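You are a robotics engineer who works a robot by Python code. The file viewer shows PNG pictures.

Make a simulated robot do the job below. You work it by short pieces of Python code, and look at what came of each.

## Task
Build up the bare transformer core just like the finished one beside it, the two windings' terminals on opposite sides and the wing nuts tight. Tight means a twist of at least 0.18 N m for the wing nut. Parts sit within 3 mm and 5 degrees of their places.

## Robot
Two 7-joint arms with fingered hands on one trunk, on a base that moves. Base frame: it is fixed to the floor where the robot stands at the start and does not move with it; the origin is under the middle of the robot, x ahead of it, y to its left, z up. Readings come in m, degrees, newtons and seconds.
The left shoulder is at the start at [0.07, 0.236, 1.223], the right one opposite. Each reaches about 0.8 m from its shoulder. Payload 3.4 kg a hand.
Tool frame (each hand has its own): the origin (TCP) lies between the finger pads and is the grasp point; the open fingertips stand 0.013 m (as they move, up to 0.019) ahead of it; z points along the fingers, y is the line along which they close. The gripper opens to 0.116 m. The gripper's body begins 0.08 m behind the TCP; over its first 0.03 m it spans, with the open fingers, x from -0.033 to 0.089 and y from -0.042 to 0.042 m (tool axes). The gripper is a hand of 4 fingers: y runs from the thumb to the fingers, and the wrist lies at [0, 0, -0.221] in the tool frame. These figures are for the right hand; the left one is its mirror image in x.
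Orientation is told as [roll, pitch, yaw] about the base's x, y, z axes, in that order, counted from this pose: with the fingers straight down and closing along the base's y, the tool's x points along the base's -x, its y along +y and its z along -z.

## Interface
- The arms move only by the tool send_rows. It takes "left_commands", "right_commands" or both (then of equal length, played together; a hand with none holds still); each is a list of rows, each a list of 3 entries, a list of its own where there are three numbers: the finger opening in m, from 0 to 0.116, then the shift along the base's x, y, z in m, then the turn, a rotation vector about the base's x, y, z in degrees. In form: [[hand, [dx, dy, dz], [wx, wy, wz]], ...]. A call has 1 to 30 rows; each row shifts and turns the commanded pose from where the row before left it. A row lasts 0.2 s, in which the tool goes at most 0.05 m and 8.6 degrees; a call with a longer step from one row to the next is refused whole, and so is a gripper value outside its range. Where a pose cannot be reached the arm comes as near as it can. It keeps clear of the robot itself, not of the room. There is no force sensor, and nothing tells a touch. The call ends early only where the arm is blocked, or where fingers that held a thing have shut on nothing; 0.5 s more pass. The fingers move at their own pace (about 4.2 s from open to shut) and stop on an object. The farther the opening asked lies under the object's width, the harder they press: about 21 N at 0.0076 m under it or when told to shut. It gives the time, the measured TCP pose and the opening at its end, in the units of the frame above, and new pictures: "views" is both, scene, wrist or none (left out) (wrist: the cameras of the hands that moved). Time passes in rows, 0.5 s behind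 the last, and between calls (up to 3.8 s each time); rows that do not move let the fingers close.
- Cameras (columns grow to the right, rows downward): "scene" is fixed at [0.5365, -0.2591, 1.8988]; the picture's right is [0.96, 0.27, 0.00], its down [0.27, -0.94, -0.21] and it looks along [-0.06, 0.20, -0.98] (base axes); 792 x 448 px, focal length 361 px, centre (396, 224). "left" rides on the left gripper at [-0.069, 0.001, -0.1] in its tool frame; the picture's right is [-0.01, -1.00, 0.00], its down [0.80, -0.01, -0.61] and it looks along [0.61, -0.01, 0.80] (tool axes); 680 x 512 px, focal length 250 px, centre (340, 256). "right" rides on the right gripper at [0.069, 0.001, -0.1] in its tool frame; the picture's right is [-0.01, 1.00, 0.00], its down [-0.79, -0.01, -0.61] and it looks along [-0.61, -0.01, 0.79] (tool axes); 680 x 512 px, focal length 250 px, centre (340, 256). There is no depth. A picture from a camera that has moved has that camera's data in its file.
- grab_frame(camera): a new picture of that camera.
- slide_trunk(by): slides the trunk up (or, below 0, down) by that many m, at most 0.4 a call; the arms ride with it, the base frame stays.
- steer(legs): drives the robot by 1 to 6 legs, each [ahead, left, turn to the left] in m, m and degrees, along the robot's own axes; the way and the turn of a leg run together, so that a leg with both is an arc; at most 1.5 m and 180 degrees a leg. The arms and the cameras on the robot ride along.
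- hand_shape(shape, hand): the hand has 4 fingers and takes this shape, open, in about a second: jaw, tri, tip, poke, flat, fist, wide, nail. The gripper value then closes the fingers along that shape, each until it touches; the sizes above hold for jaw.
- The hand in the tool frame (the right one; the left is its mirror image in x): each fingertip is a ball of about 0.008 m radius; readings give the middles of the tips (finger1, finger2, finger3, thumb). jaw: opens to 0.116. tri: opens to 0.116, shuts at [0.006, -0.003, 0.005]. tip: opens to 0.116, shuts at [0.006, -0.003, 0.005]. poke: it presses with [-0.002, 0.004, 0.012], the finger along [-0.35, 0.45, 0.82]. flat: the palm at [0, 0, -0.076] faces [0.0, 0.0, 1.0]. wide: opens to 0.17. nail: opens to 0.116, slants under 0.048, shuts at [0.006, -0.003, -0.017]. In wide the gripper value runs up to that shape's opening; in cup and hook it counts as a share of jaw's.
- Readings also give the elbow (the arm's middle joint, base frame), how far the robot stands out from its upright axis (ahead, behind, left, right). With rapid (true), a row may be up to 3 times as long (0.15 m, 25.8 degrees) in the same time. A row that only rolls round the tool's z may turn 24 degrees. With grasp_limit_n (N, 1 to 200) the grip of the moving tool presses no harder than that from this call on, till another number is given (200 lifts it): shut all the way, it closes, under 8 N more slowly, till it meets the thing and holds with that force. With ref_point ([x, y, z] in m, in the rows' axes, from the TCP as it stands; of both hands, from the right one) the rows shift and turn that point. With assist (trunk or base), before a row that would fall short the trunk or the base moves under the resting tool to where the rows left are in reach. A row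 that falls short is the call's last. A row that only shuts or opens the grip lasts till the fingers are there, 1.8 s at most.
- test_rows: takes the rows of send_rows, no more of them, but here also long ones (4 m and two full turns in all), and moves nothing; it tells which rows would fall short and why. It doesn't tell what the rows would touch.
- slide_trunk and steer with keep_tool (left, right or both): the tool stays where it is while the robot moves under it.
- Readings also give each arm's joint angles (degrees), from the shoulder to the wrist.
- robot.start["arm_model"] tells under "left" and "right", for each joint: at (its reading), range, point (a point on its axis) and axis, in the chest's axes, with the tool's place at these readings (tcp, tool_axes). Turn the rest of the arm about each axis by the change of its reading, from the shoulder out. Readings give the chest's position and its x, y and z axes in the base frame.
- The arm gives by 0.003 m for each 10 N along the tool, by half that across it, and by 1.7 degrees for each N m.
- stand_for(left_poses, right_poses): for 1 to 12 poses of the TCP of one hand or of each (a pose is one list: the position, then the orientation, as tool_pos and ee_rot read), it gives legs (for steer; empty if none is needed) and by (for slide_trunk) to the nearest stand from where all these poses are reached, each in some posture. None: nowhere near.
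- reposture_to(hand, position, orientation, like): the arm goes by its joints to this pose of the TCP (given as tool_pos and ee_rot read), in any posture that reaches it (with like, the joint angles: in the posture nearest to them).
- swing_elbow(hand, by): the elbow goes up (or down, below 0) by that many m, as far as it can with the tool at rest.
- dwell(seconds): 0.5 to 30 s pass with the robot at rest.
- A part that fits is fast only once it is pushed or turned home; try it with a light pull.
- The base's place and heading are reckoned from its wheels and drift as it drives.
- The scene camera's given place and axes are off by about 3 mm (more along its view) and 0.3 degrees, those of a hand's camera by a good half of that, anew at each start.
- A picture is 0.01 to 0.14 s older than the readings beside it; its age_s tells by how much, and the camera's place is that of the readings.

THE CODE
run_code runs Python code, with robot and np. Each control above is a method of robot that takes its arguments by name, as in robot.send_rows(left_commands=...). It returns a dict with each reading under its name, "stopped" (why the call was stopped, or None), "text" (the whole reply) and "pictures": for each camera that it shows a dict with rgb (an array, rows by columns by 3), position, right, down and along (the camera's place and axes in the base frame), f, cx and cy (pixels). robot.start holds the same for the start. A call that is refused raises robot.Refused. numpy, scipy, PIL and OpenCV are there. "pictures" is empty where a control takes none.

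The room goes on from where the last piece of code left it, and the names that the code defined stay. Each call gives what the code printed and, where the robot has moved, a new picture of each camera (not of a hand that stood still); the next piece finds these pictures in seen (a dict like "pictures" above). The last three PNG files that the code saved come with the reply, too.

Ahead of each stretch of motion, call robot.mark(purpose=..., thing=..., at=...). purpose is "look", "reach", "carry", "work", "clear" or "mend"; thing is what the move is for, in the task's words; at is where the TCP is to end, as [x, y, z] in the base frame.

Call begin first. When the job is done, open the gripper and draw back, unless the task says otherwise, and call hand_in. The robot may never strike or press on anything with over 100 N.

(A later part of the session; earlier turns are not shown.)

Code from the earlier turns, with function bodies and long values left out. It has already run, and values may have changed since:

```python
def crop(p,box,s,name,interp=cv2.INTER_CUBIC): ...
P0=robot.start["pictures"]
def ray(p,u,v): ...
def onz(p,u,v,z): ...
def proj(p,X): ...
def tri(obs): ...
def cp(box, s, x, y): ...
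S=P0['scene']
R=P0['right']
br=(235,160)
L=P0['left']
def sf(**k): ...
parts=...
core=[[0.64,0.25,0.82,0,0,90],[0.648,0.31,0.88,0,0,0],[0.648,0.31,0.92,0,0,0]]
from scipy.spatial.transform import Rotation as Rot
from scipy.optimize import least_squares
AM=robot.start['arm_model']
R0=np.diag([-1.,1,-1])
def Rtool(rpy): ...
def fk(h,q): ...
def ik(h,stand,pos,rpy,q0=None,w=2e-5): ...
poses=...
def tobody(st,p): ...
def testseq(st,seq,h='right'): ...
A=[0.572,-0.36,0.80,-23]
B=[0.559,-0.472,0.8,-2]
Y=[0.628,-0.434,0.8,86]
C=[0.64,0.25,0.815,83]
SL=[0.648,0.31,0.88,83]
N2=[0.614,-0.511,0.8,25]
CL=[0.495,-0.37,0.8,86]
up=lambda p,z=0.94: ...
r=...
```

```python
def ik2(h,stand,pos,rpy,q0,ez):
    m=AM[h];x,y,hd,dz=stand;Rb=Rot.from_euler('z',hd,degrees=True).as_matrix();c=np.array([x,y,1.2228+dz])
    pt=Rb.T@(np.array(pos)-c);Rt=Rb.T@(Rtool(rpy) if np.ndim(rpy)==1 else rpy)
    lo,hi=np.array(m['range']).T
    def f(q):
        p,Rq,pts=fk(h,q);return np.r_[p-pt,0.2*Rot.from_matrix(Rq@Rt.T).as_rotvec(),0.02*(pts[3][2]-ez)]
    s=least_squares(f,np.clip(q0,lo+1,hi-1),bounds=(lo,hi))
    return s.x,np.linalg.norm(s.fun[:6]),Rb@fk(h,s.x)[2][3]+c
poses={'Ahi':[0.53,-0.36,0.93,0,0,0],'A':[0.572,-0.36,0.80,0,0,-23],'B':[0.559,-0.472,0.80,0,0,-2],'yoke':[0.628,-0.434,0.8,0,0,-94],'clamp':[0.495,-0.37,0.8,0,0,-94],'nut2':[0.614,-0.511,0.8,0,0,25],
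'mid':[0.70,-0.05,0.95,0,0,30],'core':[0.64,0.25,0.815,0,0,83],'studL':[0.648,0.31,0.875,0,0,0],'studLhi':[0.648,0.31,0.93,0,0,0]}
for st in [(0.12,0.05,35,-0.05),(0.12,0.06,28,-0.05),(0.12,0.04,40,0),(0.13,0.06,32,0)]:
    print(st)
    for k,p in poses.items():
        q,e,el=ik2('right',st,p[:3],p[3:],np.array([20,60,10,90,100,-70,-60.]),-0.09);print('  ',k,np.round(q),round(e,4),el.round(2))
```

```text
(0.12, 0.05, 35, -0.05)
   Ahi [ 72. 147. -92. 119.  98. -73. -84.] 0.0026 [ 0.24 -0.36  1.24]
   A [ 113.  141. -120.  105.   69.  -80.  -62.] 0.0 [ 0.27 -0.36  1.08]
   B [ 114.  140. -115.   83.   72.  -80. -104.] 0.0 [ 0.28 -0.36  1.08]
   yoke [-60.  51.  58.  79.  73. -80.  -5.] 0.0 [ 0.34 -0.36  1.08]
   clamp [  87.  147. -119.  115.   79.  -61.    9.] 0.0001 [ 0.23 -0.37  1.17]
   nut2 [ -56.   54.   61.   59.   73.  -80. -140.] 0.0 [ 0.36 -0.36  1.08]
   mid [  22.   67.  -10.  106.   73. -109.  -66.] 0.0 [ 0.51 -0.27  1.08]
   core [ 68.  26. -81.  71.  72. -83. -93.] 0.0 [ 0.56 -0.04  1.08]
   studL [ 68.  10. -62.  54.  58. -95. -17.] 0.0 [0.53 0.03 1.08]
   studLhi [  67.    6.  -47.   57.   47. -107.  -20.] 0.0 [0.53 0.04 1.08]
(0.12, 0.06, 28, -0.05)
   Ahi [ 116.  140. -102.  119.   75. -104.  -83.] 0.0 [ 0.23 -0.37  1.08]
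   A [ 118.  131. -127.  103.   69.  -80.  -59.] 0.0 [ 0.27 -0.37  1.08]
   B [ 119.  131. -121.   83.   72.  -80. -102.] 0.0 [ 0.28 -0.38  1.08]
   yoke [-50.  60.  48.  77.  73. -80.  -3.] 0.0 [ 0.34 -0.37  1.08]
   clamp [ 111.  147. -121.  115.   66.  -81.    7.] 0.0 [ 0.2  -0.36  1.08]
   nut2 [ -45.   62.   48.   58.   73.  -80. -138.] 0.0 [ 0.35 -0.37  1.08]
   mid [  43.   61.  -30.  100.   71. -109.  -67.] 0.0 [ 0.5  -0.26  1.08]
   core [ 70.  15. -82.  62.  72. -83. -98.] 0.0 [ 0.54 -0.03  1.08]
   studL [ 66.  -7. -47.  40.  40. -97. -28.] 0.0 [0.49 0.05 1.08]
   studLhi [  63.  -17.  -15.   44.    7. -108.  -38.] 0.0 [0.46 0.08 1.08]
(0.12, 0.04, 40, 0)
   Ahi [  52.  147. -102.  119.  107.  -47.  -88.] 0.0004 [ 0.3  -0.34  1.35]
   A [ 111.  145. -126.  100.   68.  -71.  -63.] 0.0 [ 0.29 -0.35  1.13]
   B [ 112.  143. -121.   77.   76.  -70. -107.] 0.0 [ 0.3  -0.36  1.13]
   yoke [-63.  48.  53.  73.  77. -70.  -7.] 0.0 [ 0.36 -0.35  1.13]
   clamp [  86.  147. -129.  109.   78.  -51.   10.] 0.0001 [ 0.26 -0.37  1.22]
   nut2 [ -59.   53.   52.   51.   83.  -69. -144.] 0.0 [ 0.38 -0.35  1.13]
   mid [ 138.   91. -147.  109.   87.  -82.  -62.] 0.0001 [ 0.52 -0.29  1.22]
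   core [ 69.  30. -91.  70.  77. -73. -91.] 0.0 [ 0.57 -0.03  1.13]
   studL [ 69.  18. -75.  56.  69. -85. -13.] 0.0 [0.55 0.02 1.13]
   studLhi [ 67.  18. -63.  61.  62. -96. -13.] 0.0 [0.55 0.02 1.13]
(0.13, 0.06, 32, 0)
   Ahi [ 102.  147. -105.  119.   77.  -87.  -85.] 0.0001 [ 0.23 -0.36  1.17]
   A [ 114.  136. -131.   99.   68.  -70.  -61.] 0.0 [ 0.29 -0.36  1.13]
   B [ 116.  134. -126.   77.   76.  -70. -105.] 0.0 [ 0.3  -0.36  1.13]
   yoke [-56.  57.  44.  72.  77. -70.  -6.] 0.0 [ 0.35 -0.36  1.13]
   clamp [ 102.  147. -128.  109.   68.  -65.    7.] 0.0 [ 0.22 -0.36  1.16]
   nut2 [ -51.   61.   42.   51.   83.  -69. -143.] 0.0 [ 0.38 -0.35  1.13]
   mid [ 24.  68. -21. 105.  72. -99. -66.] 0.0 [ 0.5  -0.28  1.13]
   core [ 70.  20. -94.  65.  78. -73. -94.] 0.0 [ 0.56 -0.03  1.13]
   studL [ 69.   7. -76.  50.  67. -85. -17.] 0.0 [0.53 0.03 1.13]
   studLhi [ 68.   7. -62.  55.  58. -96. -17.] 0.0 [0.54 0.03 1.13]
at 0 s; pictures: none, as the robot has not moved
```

```python
print('stool',onz(R,578,34,0),onz(L,237,140,0),onz(L,262,200,0),onz(L,272,240,0))
def M(yaw,x=0.70): return [x,-0.07,0.95,yaw]
Y=[0.628,-0.434,0.8,-94];CL=[0.495,-0.37,0.8,-94];C2=[0.64,0.25,0.87,-97];SL=[0.648,0.31,0.88,30]
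def short(r): return r['text'].split('\n')[0][:150]
for st in [(0.12,0.07,25,0),(0.13,0.06,30,0),(0.13,0.10,22,0),(0.13,0.08,25,-0.04),(0.12,0.08,30,-0.04),(0.14,0.11,18,-0.04)]:
    print(st)
    print('  ',short(testseq(st,[up(A),A,up(A),M(30),up(C),C,up(C),M(30),up(B),B,up(B),M(30),up(C),C])))
    print('  ',short(testseq(st,[up(C),M(0),up(Y,.88),Y,up(Y,.88),M(-95),up(C2),C2,M(-95),up(CL,.88),CL,up(CL,.88),M(-95),up(C2)])))
    print('  ',short(testseq(st,[up(C2),M(0),up(N2,.88),N2,up(N2,.88),M(30),up(SL,.92),SL,SL[:3]+[130],SL[:3]+[-130]])))
```

```text
stool [0.2425 0.4762 0.    ] [0.2234 0.4619 0.    ] [-0.0487  0.4052  0.    ] [-0.283   0.3928  0.    ]
(0.12, 0.07, 25, 0)
   every row is in reach
   right hand would fall short: row 1, 2 (row 1: joint 1, 2 at its end (1 is at the shoulder); short by 0.12 m and 18.0 degrees; another posture of the a
   right hand would fall short: row 1, 2, 7, 8, 9, 10 (row 1: joint 1, 2 at its end (1 is at the shoulder); short by 0.12 m and 38.0 degrees; another pos
(0.13, 0.06, 30, 0)
   every row is in reach
   right hand would fall short: row 1, 2 (row 1: joint 1, 2 at its end (1 is at the shoulder); short by 0.088 m and 14.0 degrees; another posture of the 
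   right hand would fall short: row 1, 2, 7, 8, 9, 10 (row 1: joint 1, 2 at its end (1 is at the shoulder); short by 0.089 m and 32.0 degrees; another po
(0.13, 0.1, 22, 0)
   every row is in reach
   right hand would fall short: row 1, 2 (row 1: joint 1, 2 at its end (1 is at the shoulder); short by 0.113 m and 18.0 degrees; another posture of the 
   right hand would fall short: row 1, 2, 7, 8, 9, 10 (row 1: joint 1, 2 at its end (1 is at the shoulder); short by 0.113 m and 35.0 degrees; another po
(0.13, 0.08, 25, -0.04)
   every row is in reach
   right hand would fall short: row 1, 2 (row 1: joint 1, 2 at its end (1 is at the shoulder); short by 0.096 m and 15.0 degrees; another posture of the 
   right hand would fall short: row 1, 2, 7, 8, 9, 10 (row 1: joint 1, 2 at its end (1 is at the shoulder); short by 0.096 m and 32.0 degrees; another po
(0.12, 0.08, 30, -0.04)
   every row is in reach
   right hand would fall short: row 1, 2 (row 1: joint 1, 2 at its end (1 is at the shoulder); short by 0.057 m and 10.0 degrees; another posture of the 
   right hand would fall short: row 1, 2, 7, 8, 9, 10 (row 1: joint 1, 2 at its end (1 is at the shoulder); short by 0.058 m and 23.0 degrees; another po
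(0.14, 0.11, 18, -0.04)
   every row is in reach
   right hand would fall short: row 1, 2, 7, 8, 9, 14 (row 1: joint 1, 2 at its end (1 is at the shoulder); short by 0.119 m and 20.0 degrees; another po
   right hand would fall short: row 1, 2, 7, 8, 9, 10 (row 1: joint 1, 2 at its end (1 is at the shoulder); short by 0.121 m and 36.0 degrees; the last p
at 0 s; pictures: scene
```

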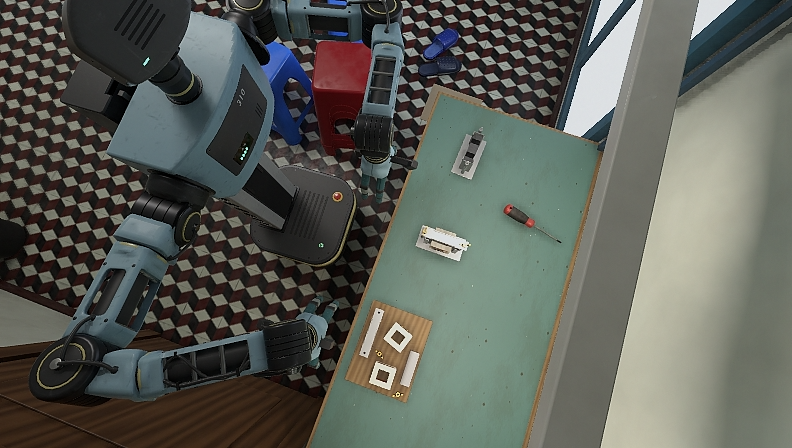

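```python
for st in [(0.13,0.07,28,-0.03),(0.13,0.06,30,0),(0.13,0.10,25,0),(0.13,0.09,25,-0.04),(0.12,0.08,30,-0.04)]:
    print(st)
    print('  ',short(testseq(st,[A,up(Y,.88),Y,up(Y,.88),M(-95),up(C2),C2,M(-95),up(CL,.88),CL,up(CL,.88),M(-95),up(C2)])))
    print('  ',short(testseq(st,[A,up(N2,.88),N2,up(N2,.88),M(30),up(SL,.92),SL,SL[:3]+[130],SL[:3]+[-130]])))
    print('  ',short(testseq(st,[A,M(30),up(C),C,M(0),up(Y,.88),Y,M(-95),up(C2),M(0),up(N2,.88),N2])))
# what the right camera would see from a hover before the board
CAMP=np.array([0.069,0.001,-0.1]);Rt0=Rtool(robot.start['right_ee_rot'])
CAMR=Rt0.T@np.array([R['right'],R['down'],R['along']]).T
CAMP=Rt0.T@(R['position']-np.array(robot.start['right_tool_pos']));print(CAMP,CAMR)
def vcam(pos,rpy):
    Rt=Rtool(rpy);A_=Rt@CAMR
    return dict(position=np.array(pos)+Rt@CAMP,right=A_[:,0],down=A_[:,1],along=A_[:,2],f=250.4,cx=340,cy=256)
for pos,yaw in [([0.52,-0.37,0.93],25),([0.52,-0.37,0.95],35),([0.55,-0.35,0.92],40),([0.63,-0.06,1.05],28),([0.60,-0.2,0.95],28),([0.58,-0.25,0.93],28),([0.58,-0.2,0.93],10),([0.6,-0.25,0.92],50)]:
    c=vcam(pos,[0,0,yaw]);print(pos,yaw,proj(c,[[0.62,-0.085,0.81],[0.62,-0.085,0.835],[0.572,-0.36,0.81],[0.559,-0.5,0.81],[0.64,0.25,0.85]]).round().tolist())
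```

```text
(0.13, 0.07, 28, -0.03)
   every row is in reach
   every row is in reach
   every row is in reach
(0.13, 0.06, 30, 0)
   every row is in reach
   every row is in reach
   every row is in reach
(0.13, 0.1, 25, 0)
   every row is in reach
   every row is in reach
   every row is in reach
(0.13, 0.09, 25, -0.04)
   every row is in reach
   every row is in reach
   every row is in reach
(0.12, 0.08, 30, -0.04)
   every row is in reach
   every row is in reach
   every row is in reach
[ 0.0691  0.0006 -0.1   ] [[-0.0069 -0.7937 -0.6082]
 [ 1.     -0.0049 -0.0049]
 [ 0.0008 -0.6082  0.7937]]
[0.52, -0.37, 0.93] 25 [[498.0, 320.0], [508.0, 335.0], [327.0, 217.0], [176.0, 142.0], [655.0, 402.0]]
[0.52, -0.37, 0.95] 35 [[457.0, 324.0], [463.0, 338.0], [320.0, 206.0], [184.0, 106.0], [573.0, 410.0]]
[0.55, -0.35, 0.92] 40 [[456.0, 332.0], [463.0, 348.0], [315.0, 181.0], [144.0, 24.0], [565.0, 428.0]]
[0.63, -0.06, 1.05] 28 [[326.0, 115.0], [324.0, 119.0], [35.0, -131.0], [-256.0, -352.0], [522.0, 252.0]]
[0.6, -0.2, 0.95] 28 [[424.0, 224.0], [431.0, 237.0], [153.0, 9.0], [-150.0, -202.0], [613.0, 347.0]]
[0.58, -0.25, 0.93] 28 [[452.0, 265.0], [461.0, 280.0], [211.0, 83.0], [-53.0, -89.0], [631.0, 376.0]]
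[0.58, -0.2, 0.93] 10 [[446.0, 224.0], [455.0, 238.0], [140.0, 120.0], [-81.0, 61.0], [748.0, 305.0]]
[0.6, -0.25, 0.92] 50 [[418.0, 288.0], [424.0, 304.0], [255.0, -6.0], [-86.0, -543.0], [513.0, 418.0]]
at 0 s; pictures: scene
```

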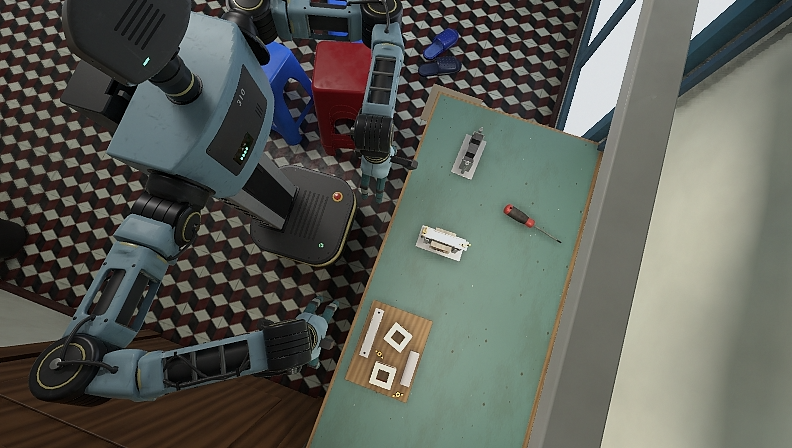

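```python
th=np.radians(28);c_,s_=np.sin(th)/th,(1-np.cos(th))/th
a,l=np.linalg.solve([[c_,-s_],[s_,c_]],[0.125,0.078])
robot.mark(purpose='reach',thing='windings',at=[0.646,-0.064,1.086])
last=robot.steer(legs=[[float(a),float(l),28.0]])
print(last['text'])
```

```text
clock: 2.6
left_tool_pos: [0.4742, 0.2917, 1.0382]
left_ee_rot: [0.3, 0.0, 28.0]
left_opening: 0.1159
left_shape: jaw
left_fingertips: [[-0.0184, 0.0662, 0.0047], [0.0189, 0.0666, 0.005], [0.0191, -0.0654, 0.005], [-0.0186, -0.0662, 0.0054]]
left_joint angles: [83.2, 22.7, -76.4, 104.6, -93.5, 102.2, -9.2]
left_elbow: [0.2713, 0.5133, 1.1992]
right_tool_pos: [0.647, -0.0677, 1.0853]
right_ee_rot: [0.1, 0.1, 28.1]
right_opening: 0.1158
right_shape: jaw
right_fingertips: [[0.0192, 0.0663, 0.0049], [-0.019, 0.0662, 0.0054], [-0.0187, -0.0659, 0.0055], [0.0188, -0.0658, 0.0051]]
right_joint angles: [-7.1, 109.7, 13.0, 115.4, 110.0, -86.4, -61.7]
right_elbow: [0.4545, -0.3039, 1.3194]
trunk travel left (down, up): [-0.73, 0.21]
robot x, y, heading: [0.126, 0.0778, 28.1]
stands out: [0.506, 0.263, 0.375, 0.567]
chest position: [0.1281, 0.0769, 1.2233]
chest axes: [[0.8826, 0.4702, -0.0019], [-0.4702, 0.8826, 0.0015], [0.0024, -0.0004, 1.0]]
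at 3 s; pictures: scene, right, left
```

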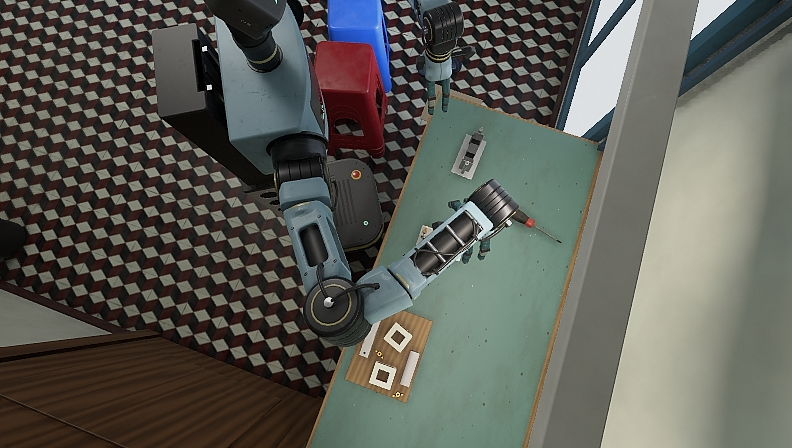

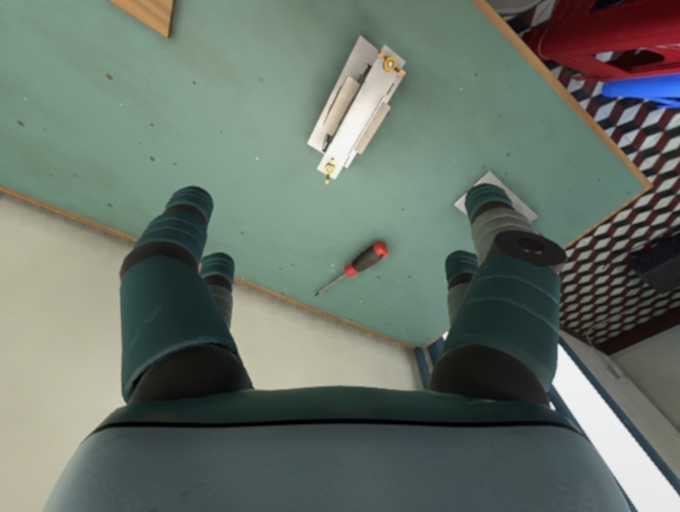

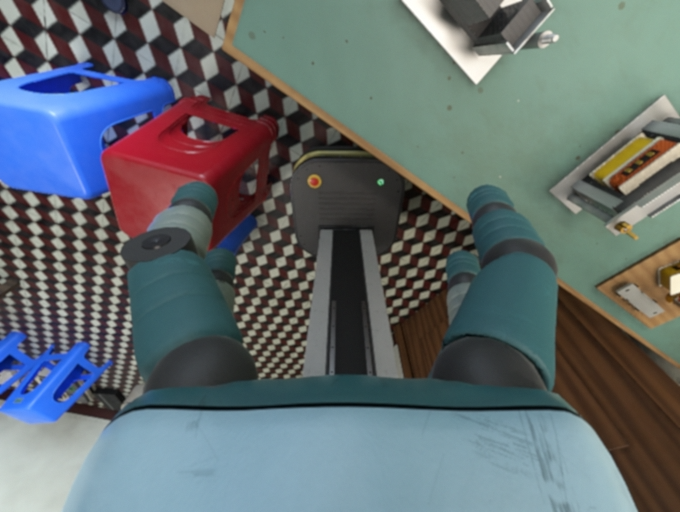

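```python
def snap(cam='right',n=4):
    fr=[robot.grab_frame(camera=cam)['pictures'][cam] for i in range(n)]
    p=dict(fr[-1]);p['rgb']=np.mean([f['rgb'].astype(np.float32) for f in fr],0);return p
V={}
V['L1']=snap('left');V['R1']=snap('right');V['S1']=snap('scene',2)
crop(V['L1'],(540,85,680,250),7,'a.png')
crop(V['L1'],(390,0,580,95),7,'b.png')
crop(V['R1'],(295,25,420,195),7,'c.png')
```

```text
at 3 s; pictures: a.png, b.png, c.png
```

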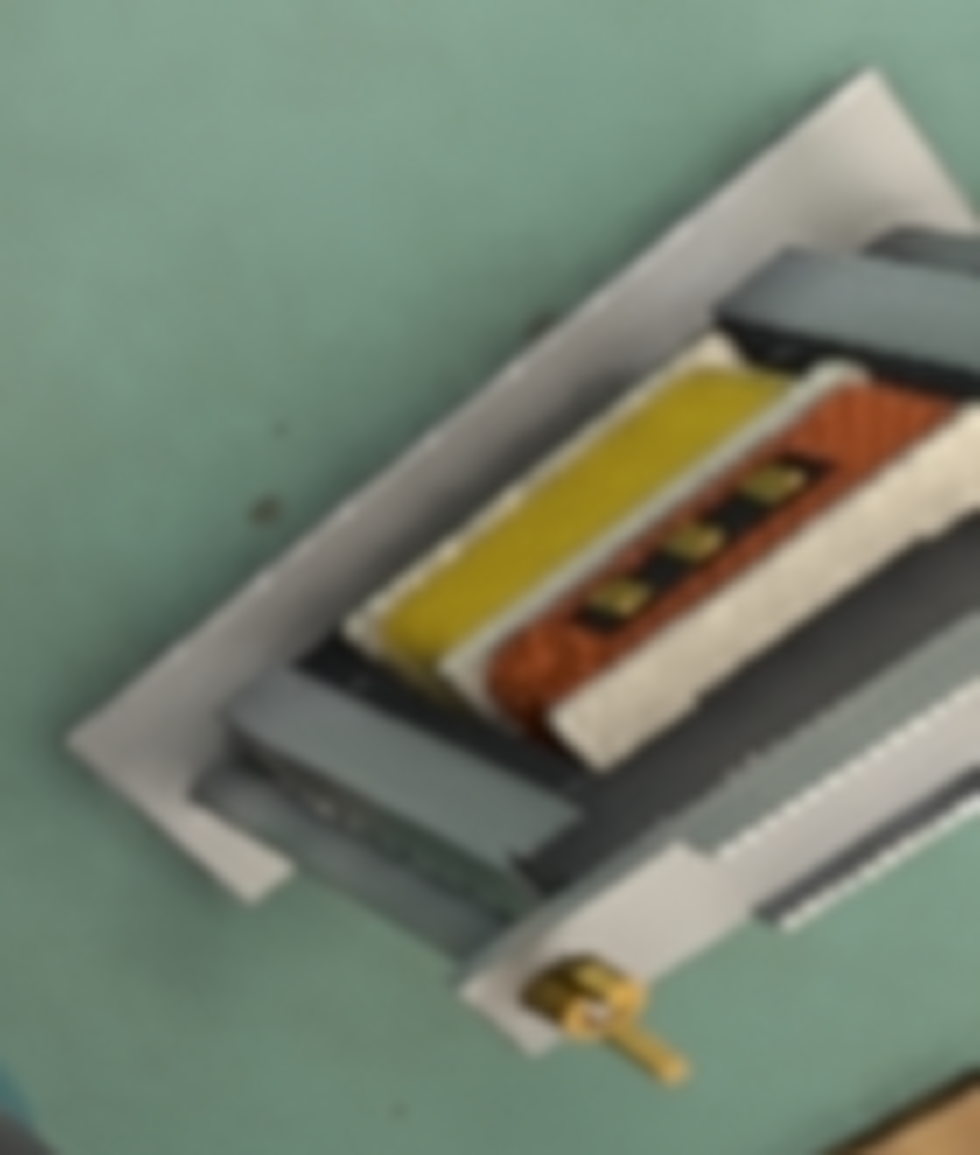

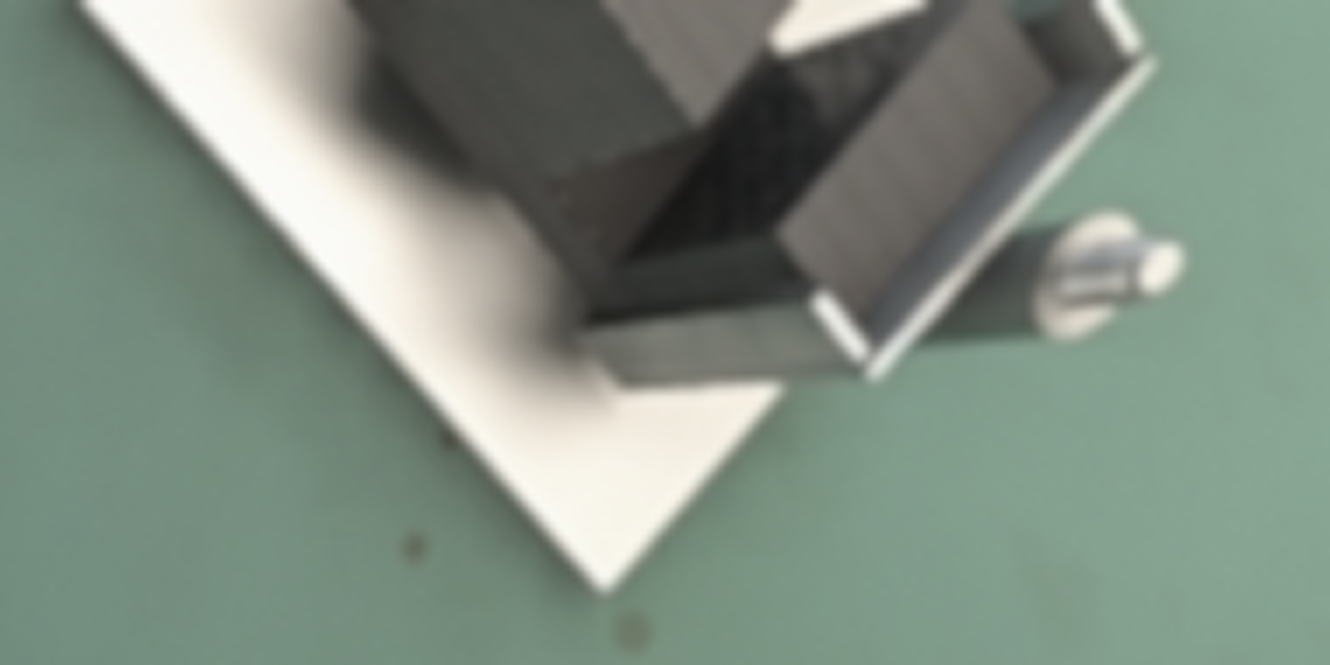

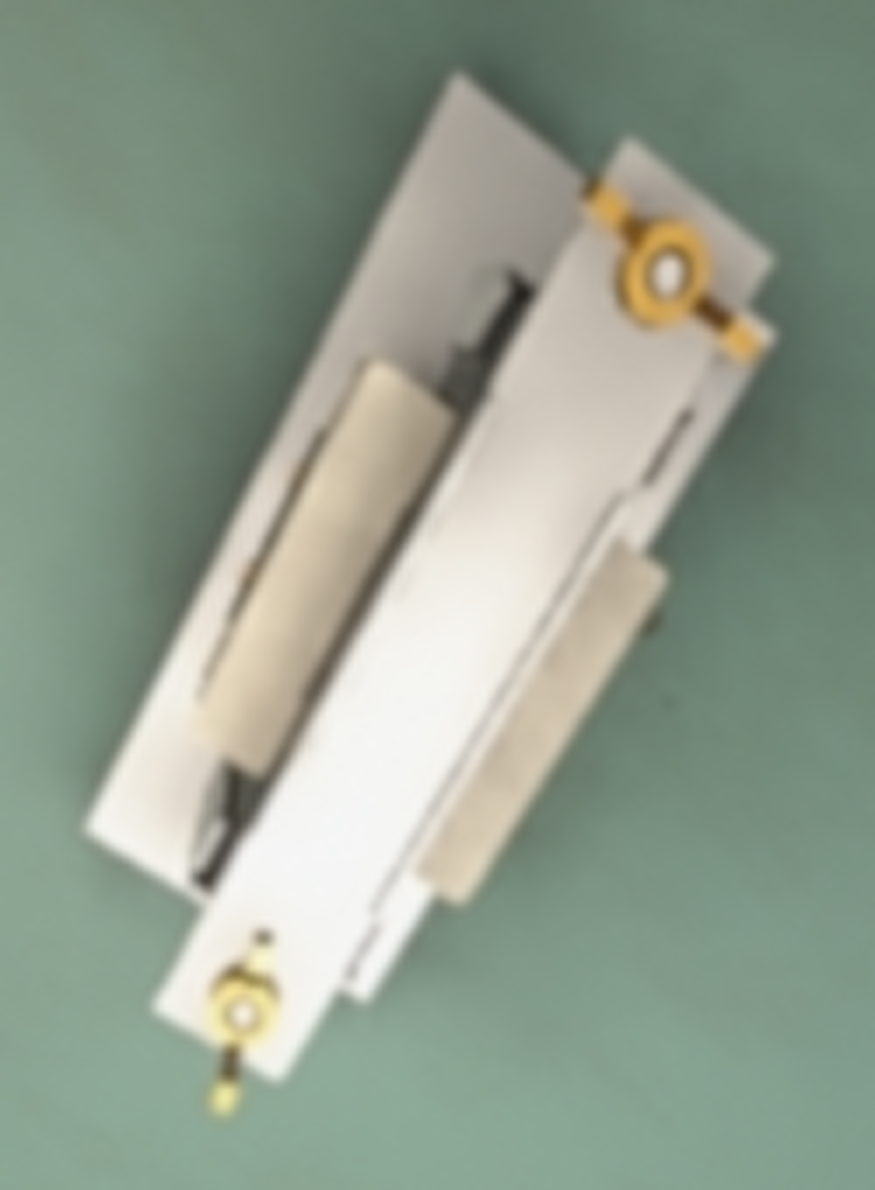

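```python
from scipy.interpolate import PchipInterpolator
CMD={h:dict(p=np.array(last[h+'_tool_pos']),R=Rtool(last[h+'_ee_rot']),g=0.116) for h in ('left','right')}
LOG=[]
def asR(o):
    if np.ndim(o)==0: return Rtool([0,0,o])
    return Rtool(o) if np.ndim(o)==1 else np.array(o)
def rpy_of(Rm): return Rot.from_matrix(Rm@R0).as_euler('xyz',degrees=True)
def mkrows(h,wps,g=None,v=0.04,w=7.5,ease=True,n=None):
    """wps: list of [x,y,z,yaw] or [x,y,z,roll,pitch,yaw]; smooth path from the commanded pose"""
    c=CMD[h];e=rpy_of(c['R'])
    W=[np.r_[c['p'],e]]+[np.r_[q[:3],0,0,q[3]] if len(q)==4 else np.array(q,float) for q in wps]
    W=np.array(W,float);W[0,5]+=360*np.round((W[1,5]-W[0,5])/360)
    d=np.maximum(np.linalg.norm(np.diff(W[:,:3],axis=0),axis=1)/v,np.linalg.norm(np.diff(W[:,3:],axis=0),axis=1)/w)+1e-6
    s=np.r_[0,np.cumsum(d)];F=PchipInterpolator(s,W,axis=0)
    N=n or max(1,int(np.ceil(s[-1]+(1 if ease and s[-1]>2 else 0))))
    while True:
        wt=np.ones(N)
        if ease and N>3: wt[0]=wt[-1]=0.5
        Q=F(np.r_[0,np.cumsum(wt)]/wt.sum()*s[-1]);Rs=[Rtool(q[3:]) for q in Q]
        gs=np.linspace(c['g'],c['g'] if g is None else g,N+1)
        rows=[[float(gs[i+1] if g is None else g),(Q[i+1,:3]-Q[i,:3]).tolist(),Rot.from_matrix(Rs[i+1]@Rs[i].T).as_rotvec(degrees=True).tolist()] for i in range(N)]
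        if max(np.linalg.norm(r[1]) for r in rows)<0.0498 and max(np.linalg.norm(r[2]) for r in rows)<max(8.55,w*1.05): return rows
        N+=1
def show(r,h='right'):
    print('t',r['clock'],'stopped',r['stopped'],'pos',r[h+'_tool_pos'],'rot',r[h+'_ee_rot'],'open',r[h+'_opening'],'err mm',((np.array(r[h+'_tool_pos'])-CMD[h]['p'])*1000).round(1))
    print('   q',r[h+'_joint angles'],'tips',r[h+'_fingertips'],'chest z',r['chest position'][2])
def send(right=None,left=None,quiet=False,**kw):
    global last
    d={h:x for h,x in (('right',right),('left',left)) if x is not None}
    N=max(len(x) for x in d.values())
    for h in d: d[h]=d[h]+[[d[h][-1][0],[0,0,0],[0,0,0]]]*(N-len(d[h]))
    for i in range(0,N,30):
        last=robot.send_rows(**{h+'_commands':x[i:i+30] for h,x in d.items()},**kw)
        for h,x in d.items():
            for r in x[i:i+30]:
                CMD[h]['p']=CMD[h]['p']+r[1];CMD[h]['R']=Rot.from_rotvec(r[2],degrees=True).as_matrix()@CMD[h]['R'];CMD[h]['g']=r[0]
        LOG.append((last,{h:dict(CMD[h]) for h in CMD}))
        if last['stopped']: print('STOPPED',last['text']);break
    if not quiet:
        for h in d: show(last,h)
    return last
def go(wps,g=None,h='right',v=0.04,w=7.5,n=None,test=True,**kw):
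    rows=mkrows(h,wps,g,v,w,n=n)
    if test:
        t=robot.test_rows(**{h+'_commands':rows[:30]})['text']
        if not t.startswith('every row'): print('NOT SENT',t);raise RuntimeError('reach')
    return send(**{h:rows},**kw)
def shot(name,cam='right'):
    p=snap(cam);p['tool_pos']=np.array(last[cam+'_tool_pos']);p['tool_rot']=np.array(last[cam+'_ee_rot']);p['cmd']=dict(CMD[cam]);p['tips']=np.array(last[cam+'_fingertips']);V[name]=p;return p
V['R1'].update(tool_pos=np.array(last['right_tool_pos']),tool_rot=np.array(last['right_ee_rot']),cmd=dict(CMD['right']))
V['L1'].update(tool_pos=np.array(last['left_tool_pos']),tool_rot=np.array(last['left_ee_rot']),cmd=dict(CMD['left']))
robot.mark(purpose='reach',thing='yellow winding',at=[0.572,-0.36,0.802])
go([[0.60,-0.29,0.94,-8]],g=0.095)
shot('R2');
```

```text
t 5.4 stopped None pos [0.5993, -0.2899, 0.941] rot [0.0, 0.0, -8.1] open 0.0931 err mm [-0.7  0.1  1. ]
   q [31.9, 124.9, -68.5, 115.0, 108.3, -51.8, -63.7] tips [[0.0194, 0.0568, 0.004], [-0.019, 0.0566, 0.004], [-0.0189, -0.0552, 0.0037], [0.0188, -0.0554, 0.0037]] chest z 1.2235
at 5 s; pictures: scene, right
```

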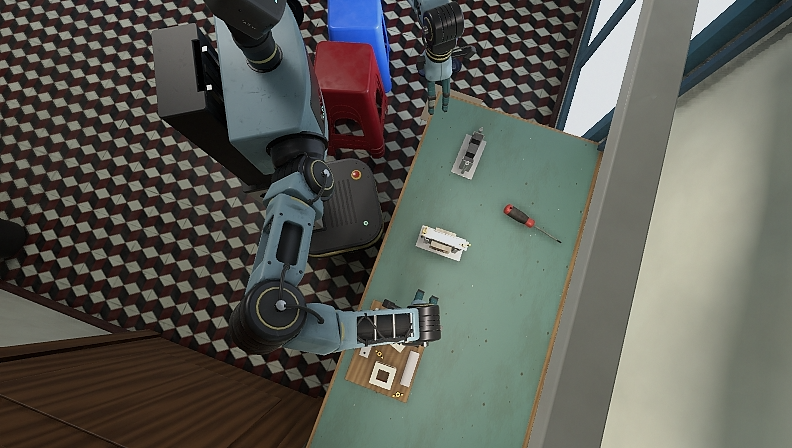

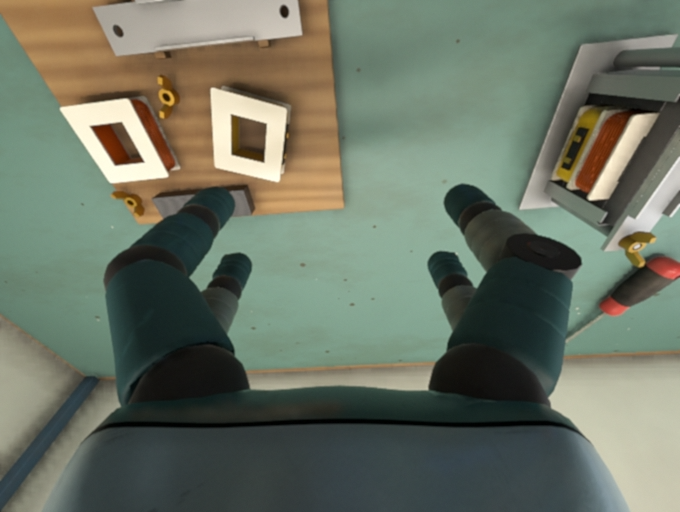

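```python
crop(V['R2'],(50,60,310,230),5,'a.png')
crop(V['R2'],(510,25,680,280),5,'b.png')
crop(V['R2'],(80,0,350,70),5,'c.png')
```

```text
at 5 s; pictures: a.png, b.png, c.png
```

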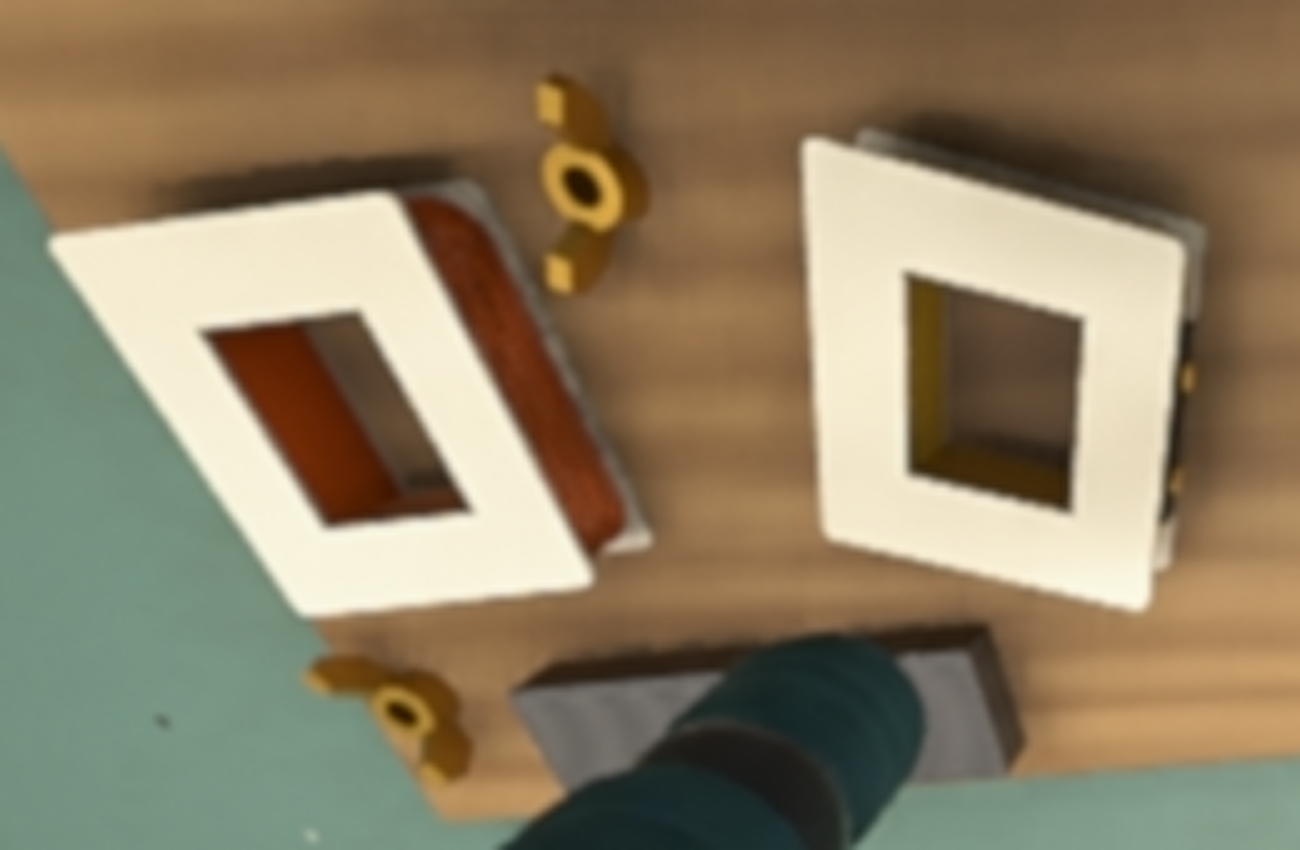

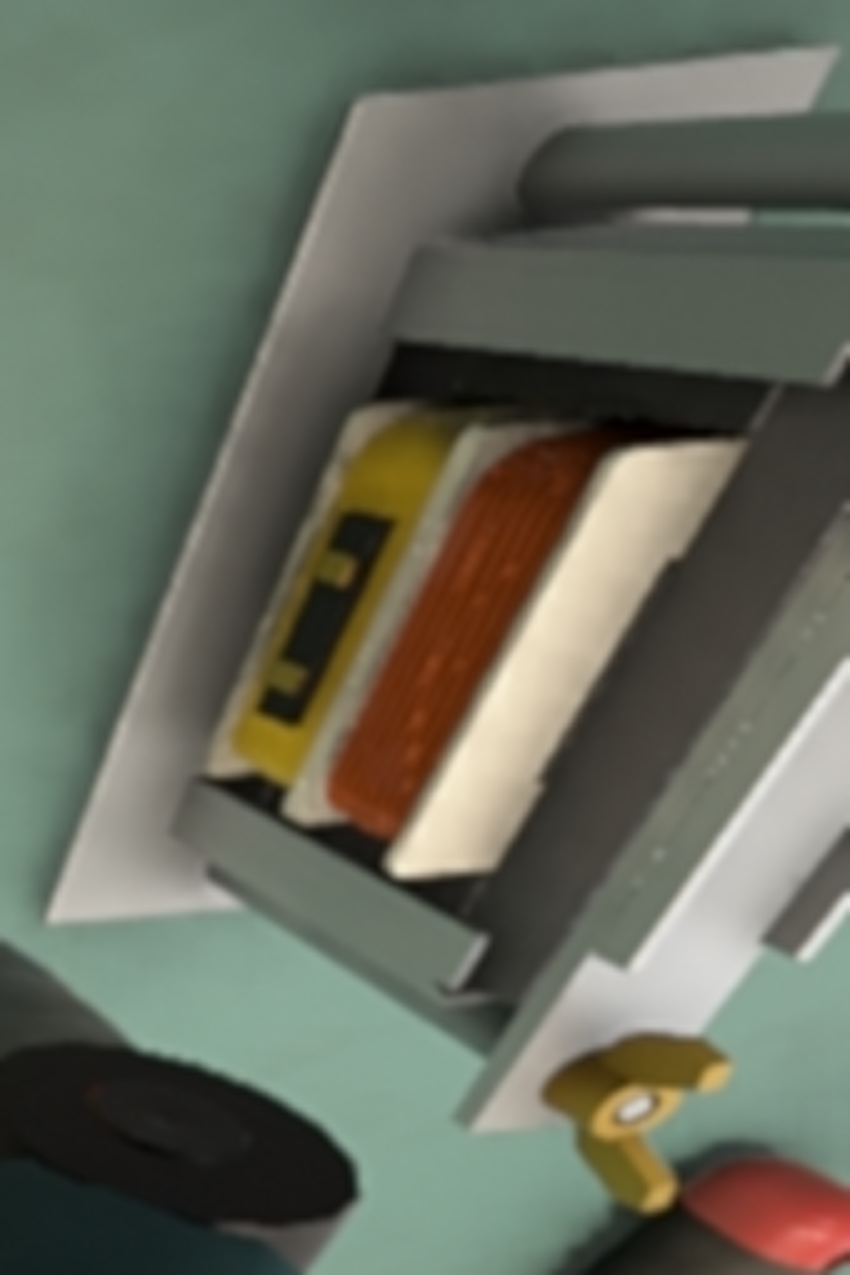

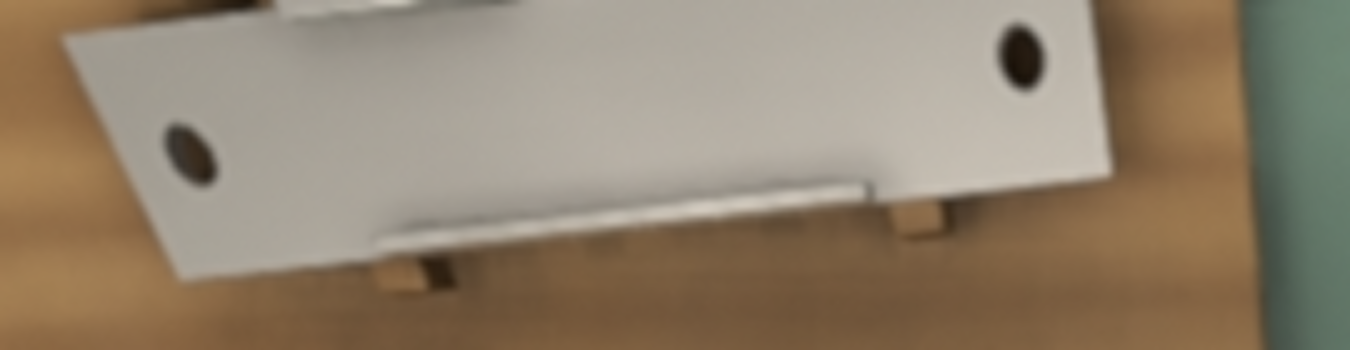

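```python
b2=(50,60)
Ain={'a':((905,272),(755,490)),'b':((1086,319),(857,521)),'c':((1071,513),(808,619)),'d':((909,472),(708,585))}
Xs=[]
for k,(a,b) in Ain.items():
    X,e=tri([(V['R2'],*cp(b2,5,*a)),(R,*cp(br,7,*b))]);print(k,X,e,onz(V['R2'],*cp(b2,5,*a),0.810));Xs.append(onz(V['R2'],*cp(b2,5,*a),0.810))
Xs=np.array(Xs);cA=Xs.mean(0);d=Xs[3]-Xs[0]+Xs[2]-Xs[1];yA=np.degrees(np.arctan2(d[1],d[0]));print(cA,yA,np.linalg.norm(d)/2,np.linalg.norm(Xs[1]-Xs[0]+Xs[2]-Xs[3])/2)
assert abs(cA[0]-0.572)<0.008 and abs(cA[1]+0.36)<0.008
go([[cA[0],cA[1],0.855,yA]],g=0.085)
shot('R3');crop(V['R3'],(90,0,590,300),3,'a.png')
```

```text
a [ 0.5491 -0.3683  0.8177] [[0.38, -0.5], [-0.22, 0.2]] [ 0.55   -0.3718  0.81  ]
b [ 0.5599 -0.343   0.8152] [[0.53, -0.63], [-0.3, 0.24]] [ 0.561 -0.345  0.81 ]
c [ 0.5884 -0.3547  0.8175] [[0.48, -0.66], [-0.28, 0.28]] [ 0.5908 -0.3579  0.81  ]
d [ 0.5779 -0.3803  0.8169] [[0.37, -0.54], [-0.22, 0.24]] [ 0.5797 -0.3839  0.81  ]
[ 0.5704 -0.3646  0.81  ] -22.74926217377383 0.032269645538968716 0.02863134708931899
t 6.8 stopped None pos [0.5689, -0.3645, 0.8554] rot [0.0, 0.1, -22.8] open 0.0858 err mm [-1.5  0.1  0.4]
   q [31.5, 118.1, -86.6, 103.0, 112.1, -37.7, -64.4] tips [[0.0187, 0.0495, 0.0051], [-0.0188, 0.0496, 0.0053], [-0.0192, -0.0503, 0.0045], [0.0192, -0.0498, 0.0057]] chest z 1.2235
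at 7 s; pictures: scene, right, a.png
```

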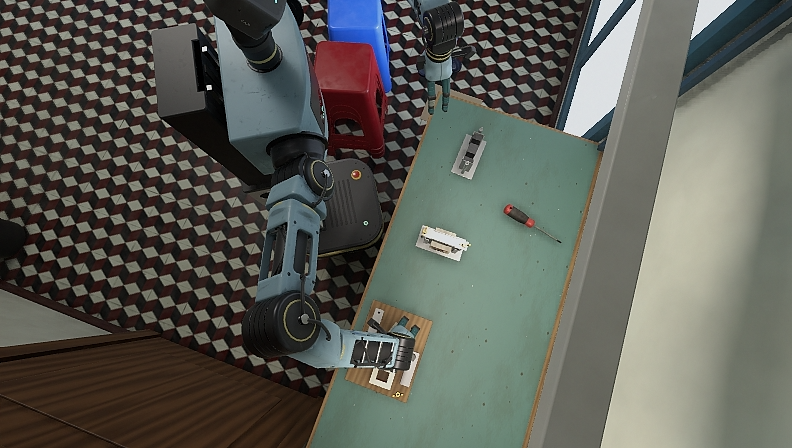

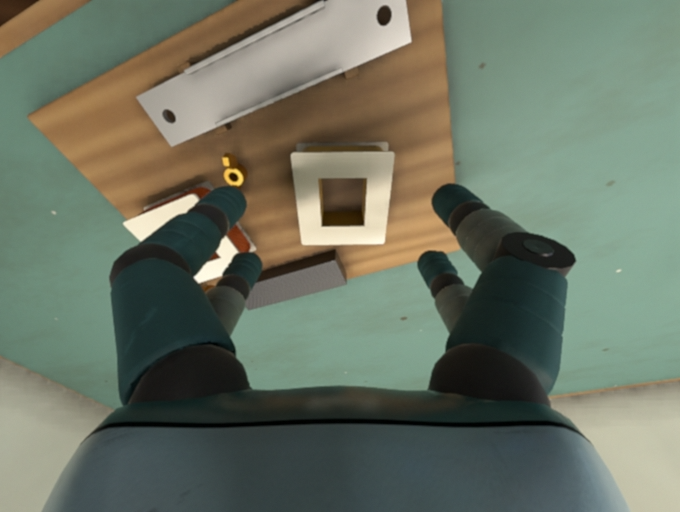

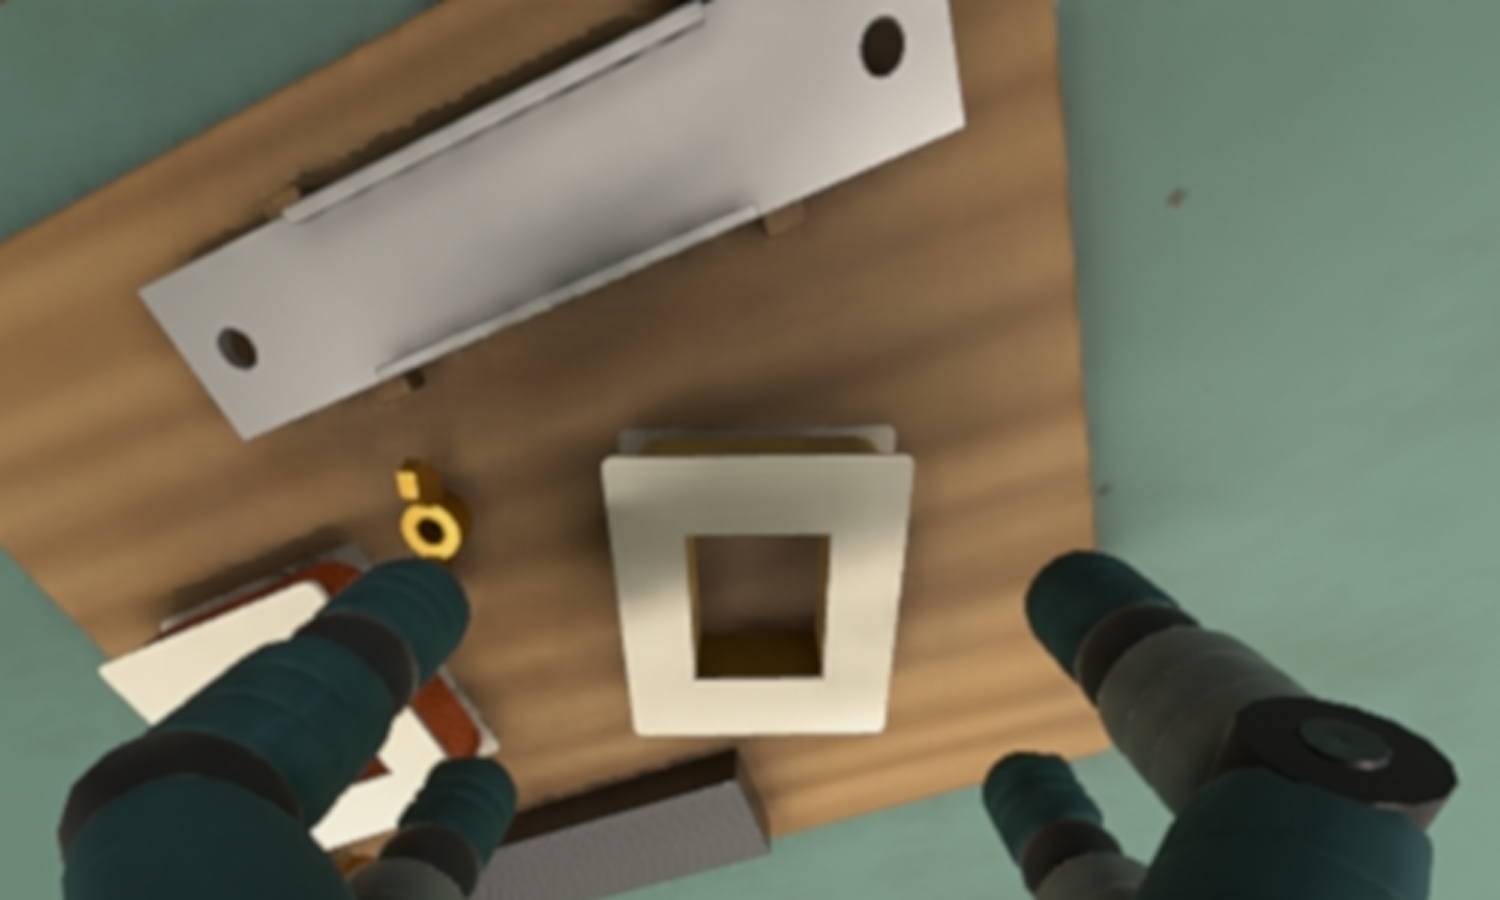

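```python
b3=(90,0);b2c=(80,0)
OBS={}
def add(name,view,box,s,xy): OBS.setdefault(name,{})[view]=cp(box,s,*xy)
for k,a,b in [('Aa',(905,272),(685,534)),('Ab',(1086,319),(832,533)),('Ac',(1071,513),(824,678)),('Ad',(909,472),(695,679)),('n1',(582,186),(431,531)),('n1w',(550,104),(407,483)),
  ('Yt',(972,650),(737,780)),('Yb',(988,625),(737,749)),('Yft',(1010,775),(765,853)),('Bcorner',(46,240),(96,669)),('Bbot',(654,546),(501,751))]:
    add(k,'R2',b2,5,a);add(k,'R3',b3,3,b)
for k,a,b in [('hR',(190,154),(237,348)),('hL',(1022,57),(882,46)),('c1',(62,37),(138,291)),('c2',(181,281),(245,440)),('c3',(1113,174),(966,125)),('lip1',(373,250),(378,375)),('lip2',(866,198),(757,214)),('lip3',(280,20),(291,222))]:
    add(k,'R2',b2c,5,a);add(k,'R3',b3,3,b)
def blob(p,u,v,r=4,dark=True):
    g=p['rgb'].astype(float).mean(2)
    for it in range(3):
        x0,y0=int(u)-r,int(v)-r;w=g[y0:y0+2*r+1,x0:x0+2*r+1];bg=np.median(np.r_[w[0],w[-1],w[:,0],w[:,-1]]);w=(bg-w) if dark else (w-bg);w=np.clip(w-0.3*w.max(),0,None)
        yy,xx=np.mgrid[:2*r+1,:2*r+1];u=x0+0.5+(w*xx).sum()/w.sum();v=y0+0.5+(w*yy).sum()/w.sum()
    return u,v
for k,o in OBS.items(): print(k,*tri([(V[v],*uv) for v,uv in o.items()]))
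# bench specks seen in R1, R2, R3
for i,(u,v,dk) in enumerate([(358,70,1),(458,41,1),(445,181,1),(302,265,1),(352,304,1),(297,305,1),(83,204,1),(112,227,0)]):
    uv=blob(V['R2'],u,v,dark=dk);X=onz(V['R2'],*uv,0.781);print(i,np.round(uv,1),X,[proj(V[w],X).round(1) for w in('R1','R3')])
```

```text
Aa [ 0.5499 -0.3723  0.8077] [[0.35, -0.48], [-0.33, 0.74]]
Ab [ 0.5609 -0.345   0.809 ] [[0.24, -0.39], [-0.24, 0.6]]
Ac [ 0.5906 -0.3576  0.8102] [[0.22, -0.21], [-0.2, 0.34]]
Ad [ 0.5799 -0.3843  0.809 ] [[0.05, -0.02], [-0.02, 0.04]]
n1 [ 0.5312 -0.4257  0.7946] [[0.35, -0.21], [-0.33, 0.37]]
n1w [ 0.5203 -0.4204  0.8013] [[0.43, -0.32], [-0.4, 0.54]]
Yt [ 0.6167 -0.3903  0.7996] [[-0.09, 0.09], [0.13, -0.14]]
Yb [ 0.6165 -0.3907  0.786 ] [[0.19, -0.13], [-0.16, 0.21]]
Yft [ 0.6461 -0.3943  0.797 ] [[-0.28, 0.2], [0.31, -0.34]]
Bcorner [ 0.5251 -0.5107  0.805 ] [[0.07, 0.03], [-0.1, -0.03]]
Bbot [ 0.5904 -0.4507  0.7872] [[0.19, -0.05], [-0.17, 0.11]]
hR [ 0.4885 -0.4342  0.7997] [[0.37, -0.3], [-0.35, 0.49]]
hL [ 0.4968 -0.3133  0.8003] [[0.02, -0.17], [-0.01, 0.3]]
c1 [ 0.4742 -0.4456  0.7964] [[0.48, -0.25], [-0.48, 0.48]]
c2 [ 0.5009 -0.4475  0.7963] [[0.56, -0.12], [-0.57, 0.35]]
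c3 [ 0.5106 -0.3038  0.8002] [[0.02, 0.02], [-0.0, 0.02]]
lip1 [ 0.5028 -0.4105  0.8063] [[0.49, -0.89], [-0.4, 1.31]]
lip2 [ 0.5081 -0.3386  0.8055] [[0.04, -0.41], [-0.01, 0.62]]
lip3 [ 0.4814 -0.4032  0.817 ] [[-0.11, -1.06], [0.32, 1.37]]
0 [358.6  70.1] [ 0.5374 -0.2649  0.781 ] [array([214.6, -85.8]), array([484.6,  66.2])]
1 [457.9  41.2] [ 0.5309 -0.1855  0.781 ] [array([291.9, -38.8]), array([663.8, -34.7])]
2 [444.5 181.6] [ 0.646  -0.1844  0.781 ] [array([261.2,  78.4]), array([614.2, 184.5])]
3 [302.8 265. ] [ 0.7355 -0.3611  0.781 ] [array([109.7,  76.1]), array([404.9, 320. ])]
4 [352.2 304.6] [ 0.8235 -0.3048  0.781 ] [array([152.6, 158. ]), array([467.9, 350.7])]
5 [290.8 301.7] [ 0.8032 -0.3962  0.781 ] [array([ 82.7, 114.1]), array([391.2, 358.5])]
6 [ 82.5 204.3] [ 0.612  -0.5858  0.781 ] [array([-219.4, -255.2]), array([160.6, 304.6])]
7 [112.3 227.2] [ 0.6441 -0.5733  0.781 ] [array([-170.9, -175.9]), array([192.5, 319.9])]
at 7 s; pictures: none, as the robot has not moved
```

```python
Z=[[0,0,0],[0,0,0]]
go([[0.5708,-0.3648,0.8035,-22.7]],g=0.076,v=0.02)
shot('R4')
send(right=[[0.048]+Z,[0.048]+Z])
shot('R5');crop(V['R4'],(190,110,490,360),4,'a.png');crop(V['R5'],(190,110,490,360),4,'b.png')
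```

```text
t 8.1 stopped None pos [0.569, -0.364, 0.8034] rot [-0.1, 0.3, -22.7] open 0.0761 err mm [-1.8  0.8 -0.1]
   q [29.9, 109.4, -90.0, 97.1, 110.3, -32.1, -62.8] tips [[0.0189, 0.0463, 0.0052], [-0.019, 0.0456, 0.0047], [-0.0188, -0.0463, 0.0055], [0.0184, -0.0464, 0.0053]] chest z 1.2235
t 9.8 stopped None pos [0.5691, -0.3639, 0.8029] rot [-0.1, 0.2, -22.7] open 0.0525 err mm [-1.7  0.9 -0.6]
   q [29.9, 109.4, -90.1, 97.2, 110.2, -32.0, -62.7] tips [[0.0191, 0.035, 0.0053], [-0.0198, 0.0363, 0.0051], [-0.0197, -0.0344, 0.0051], [0.0196, -0.0333, 0.0034]] chest z 1.2235
at 10 s; pictures: scene, right, a.png, b.png
```

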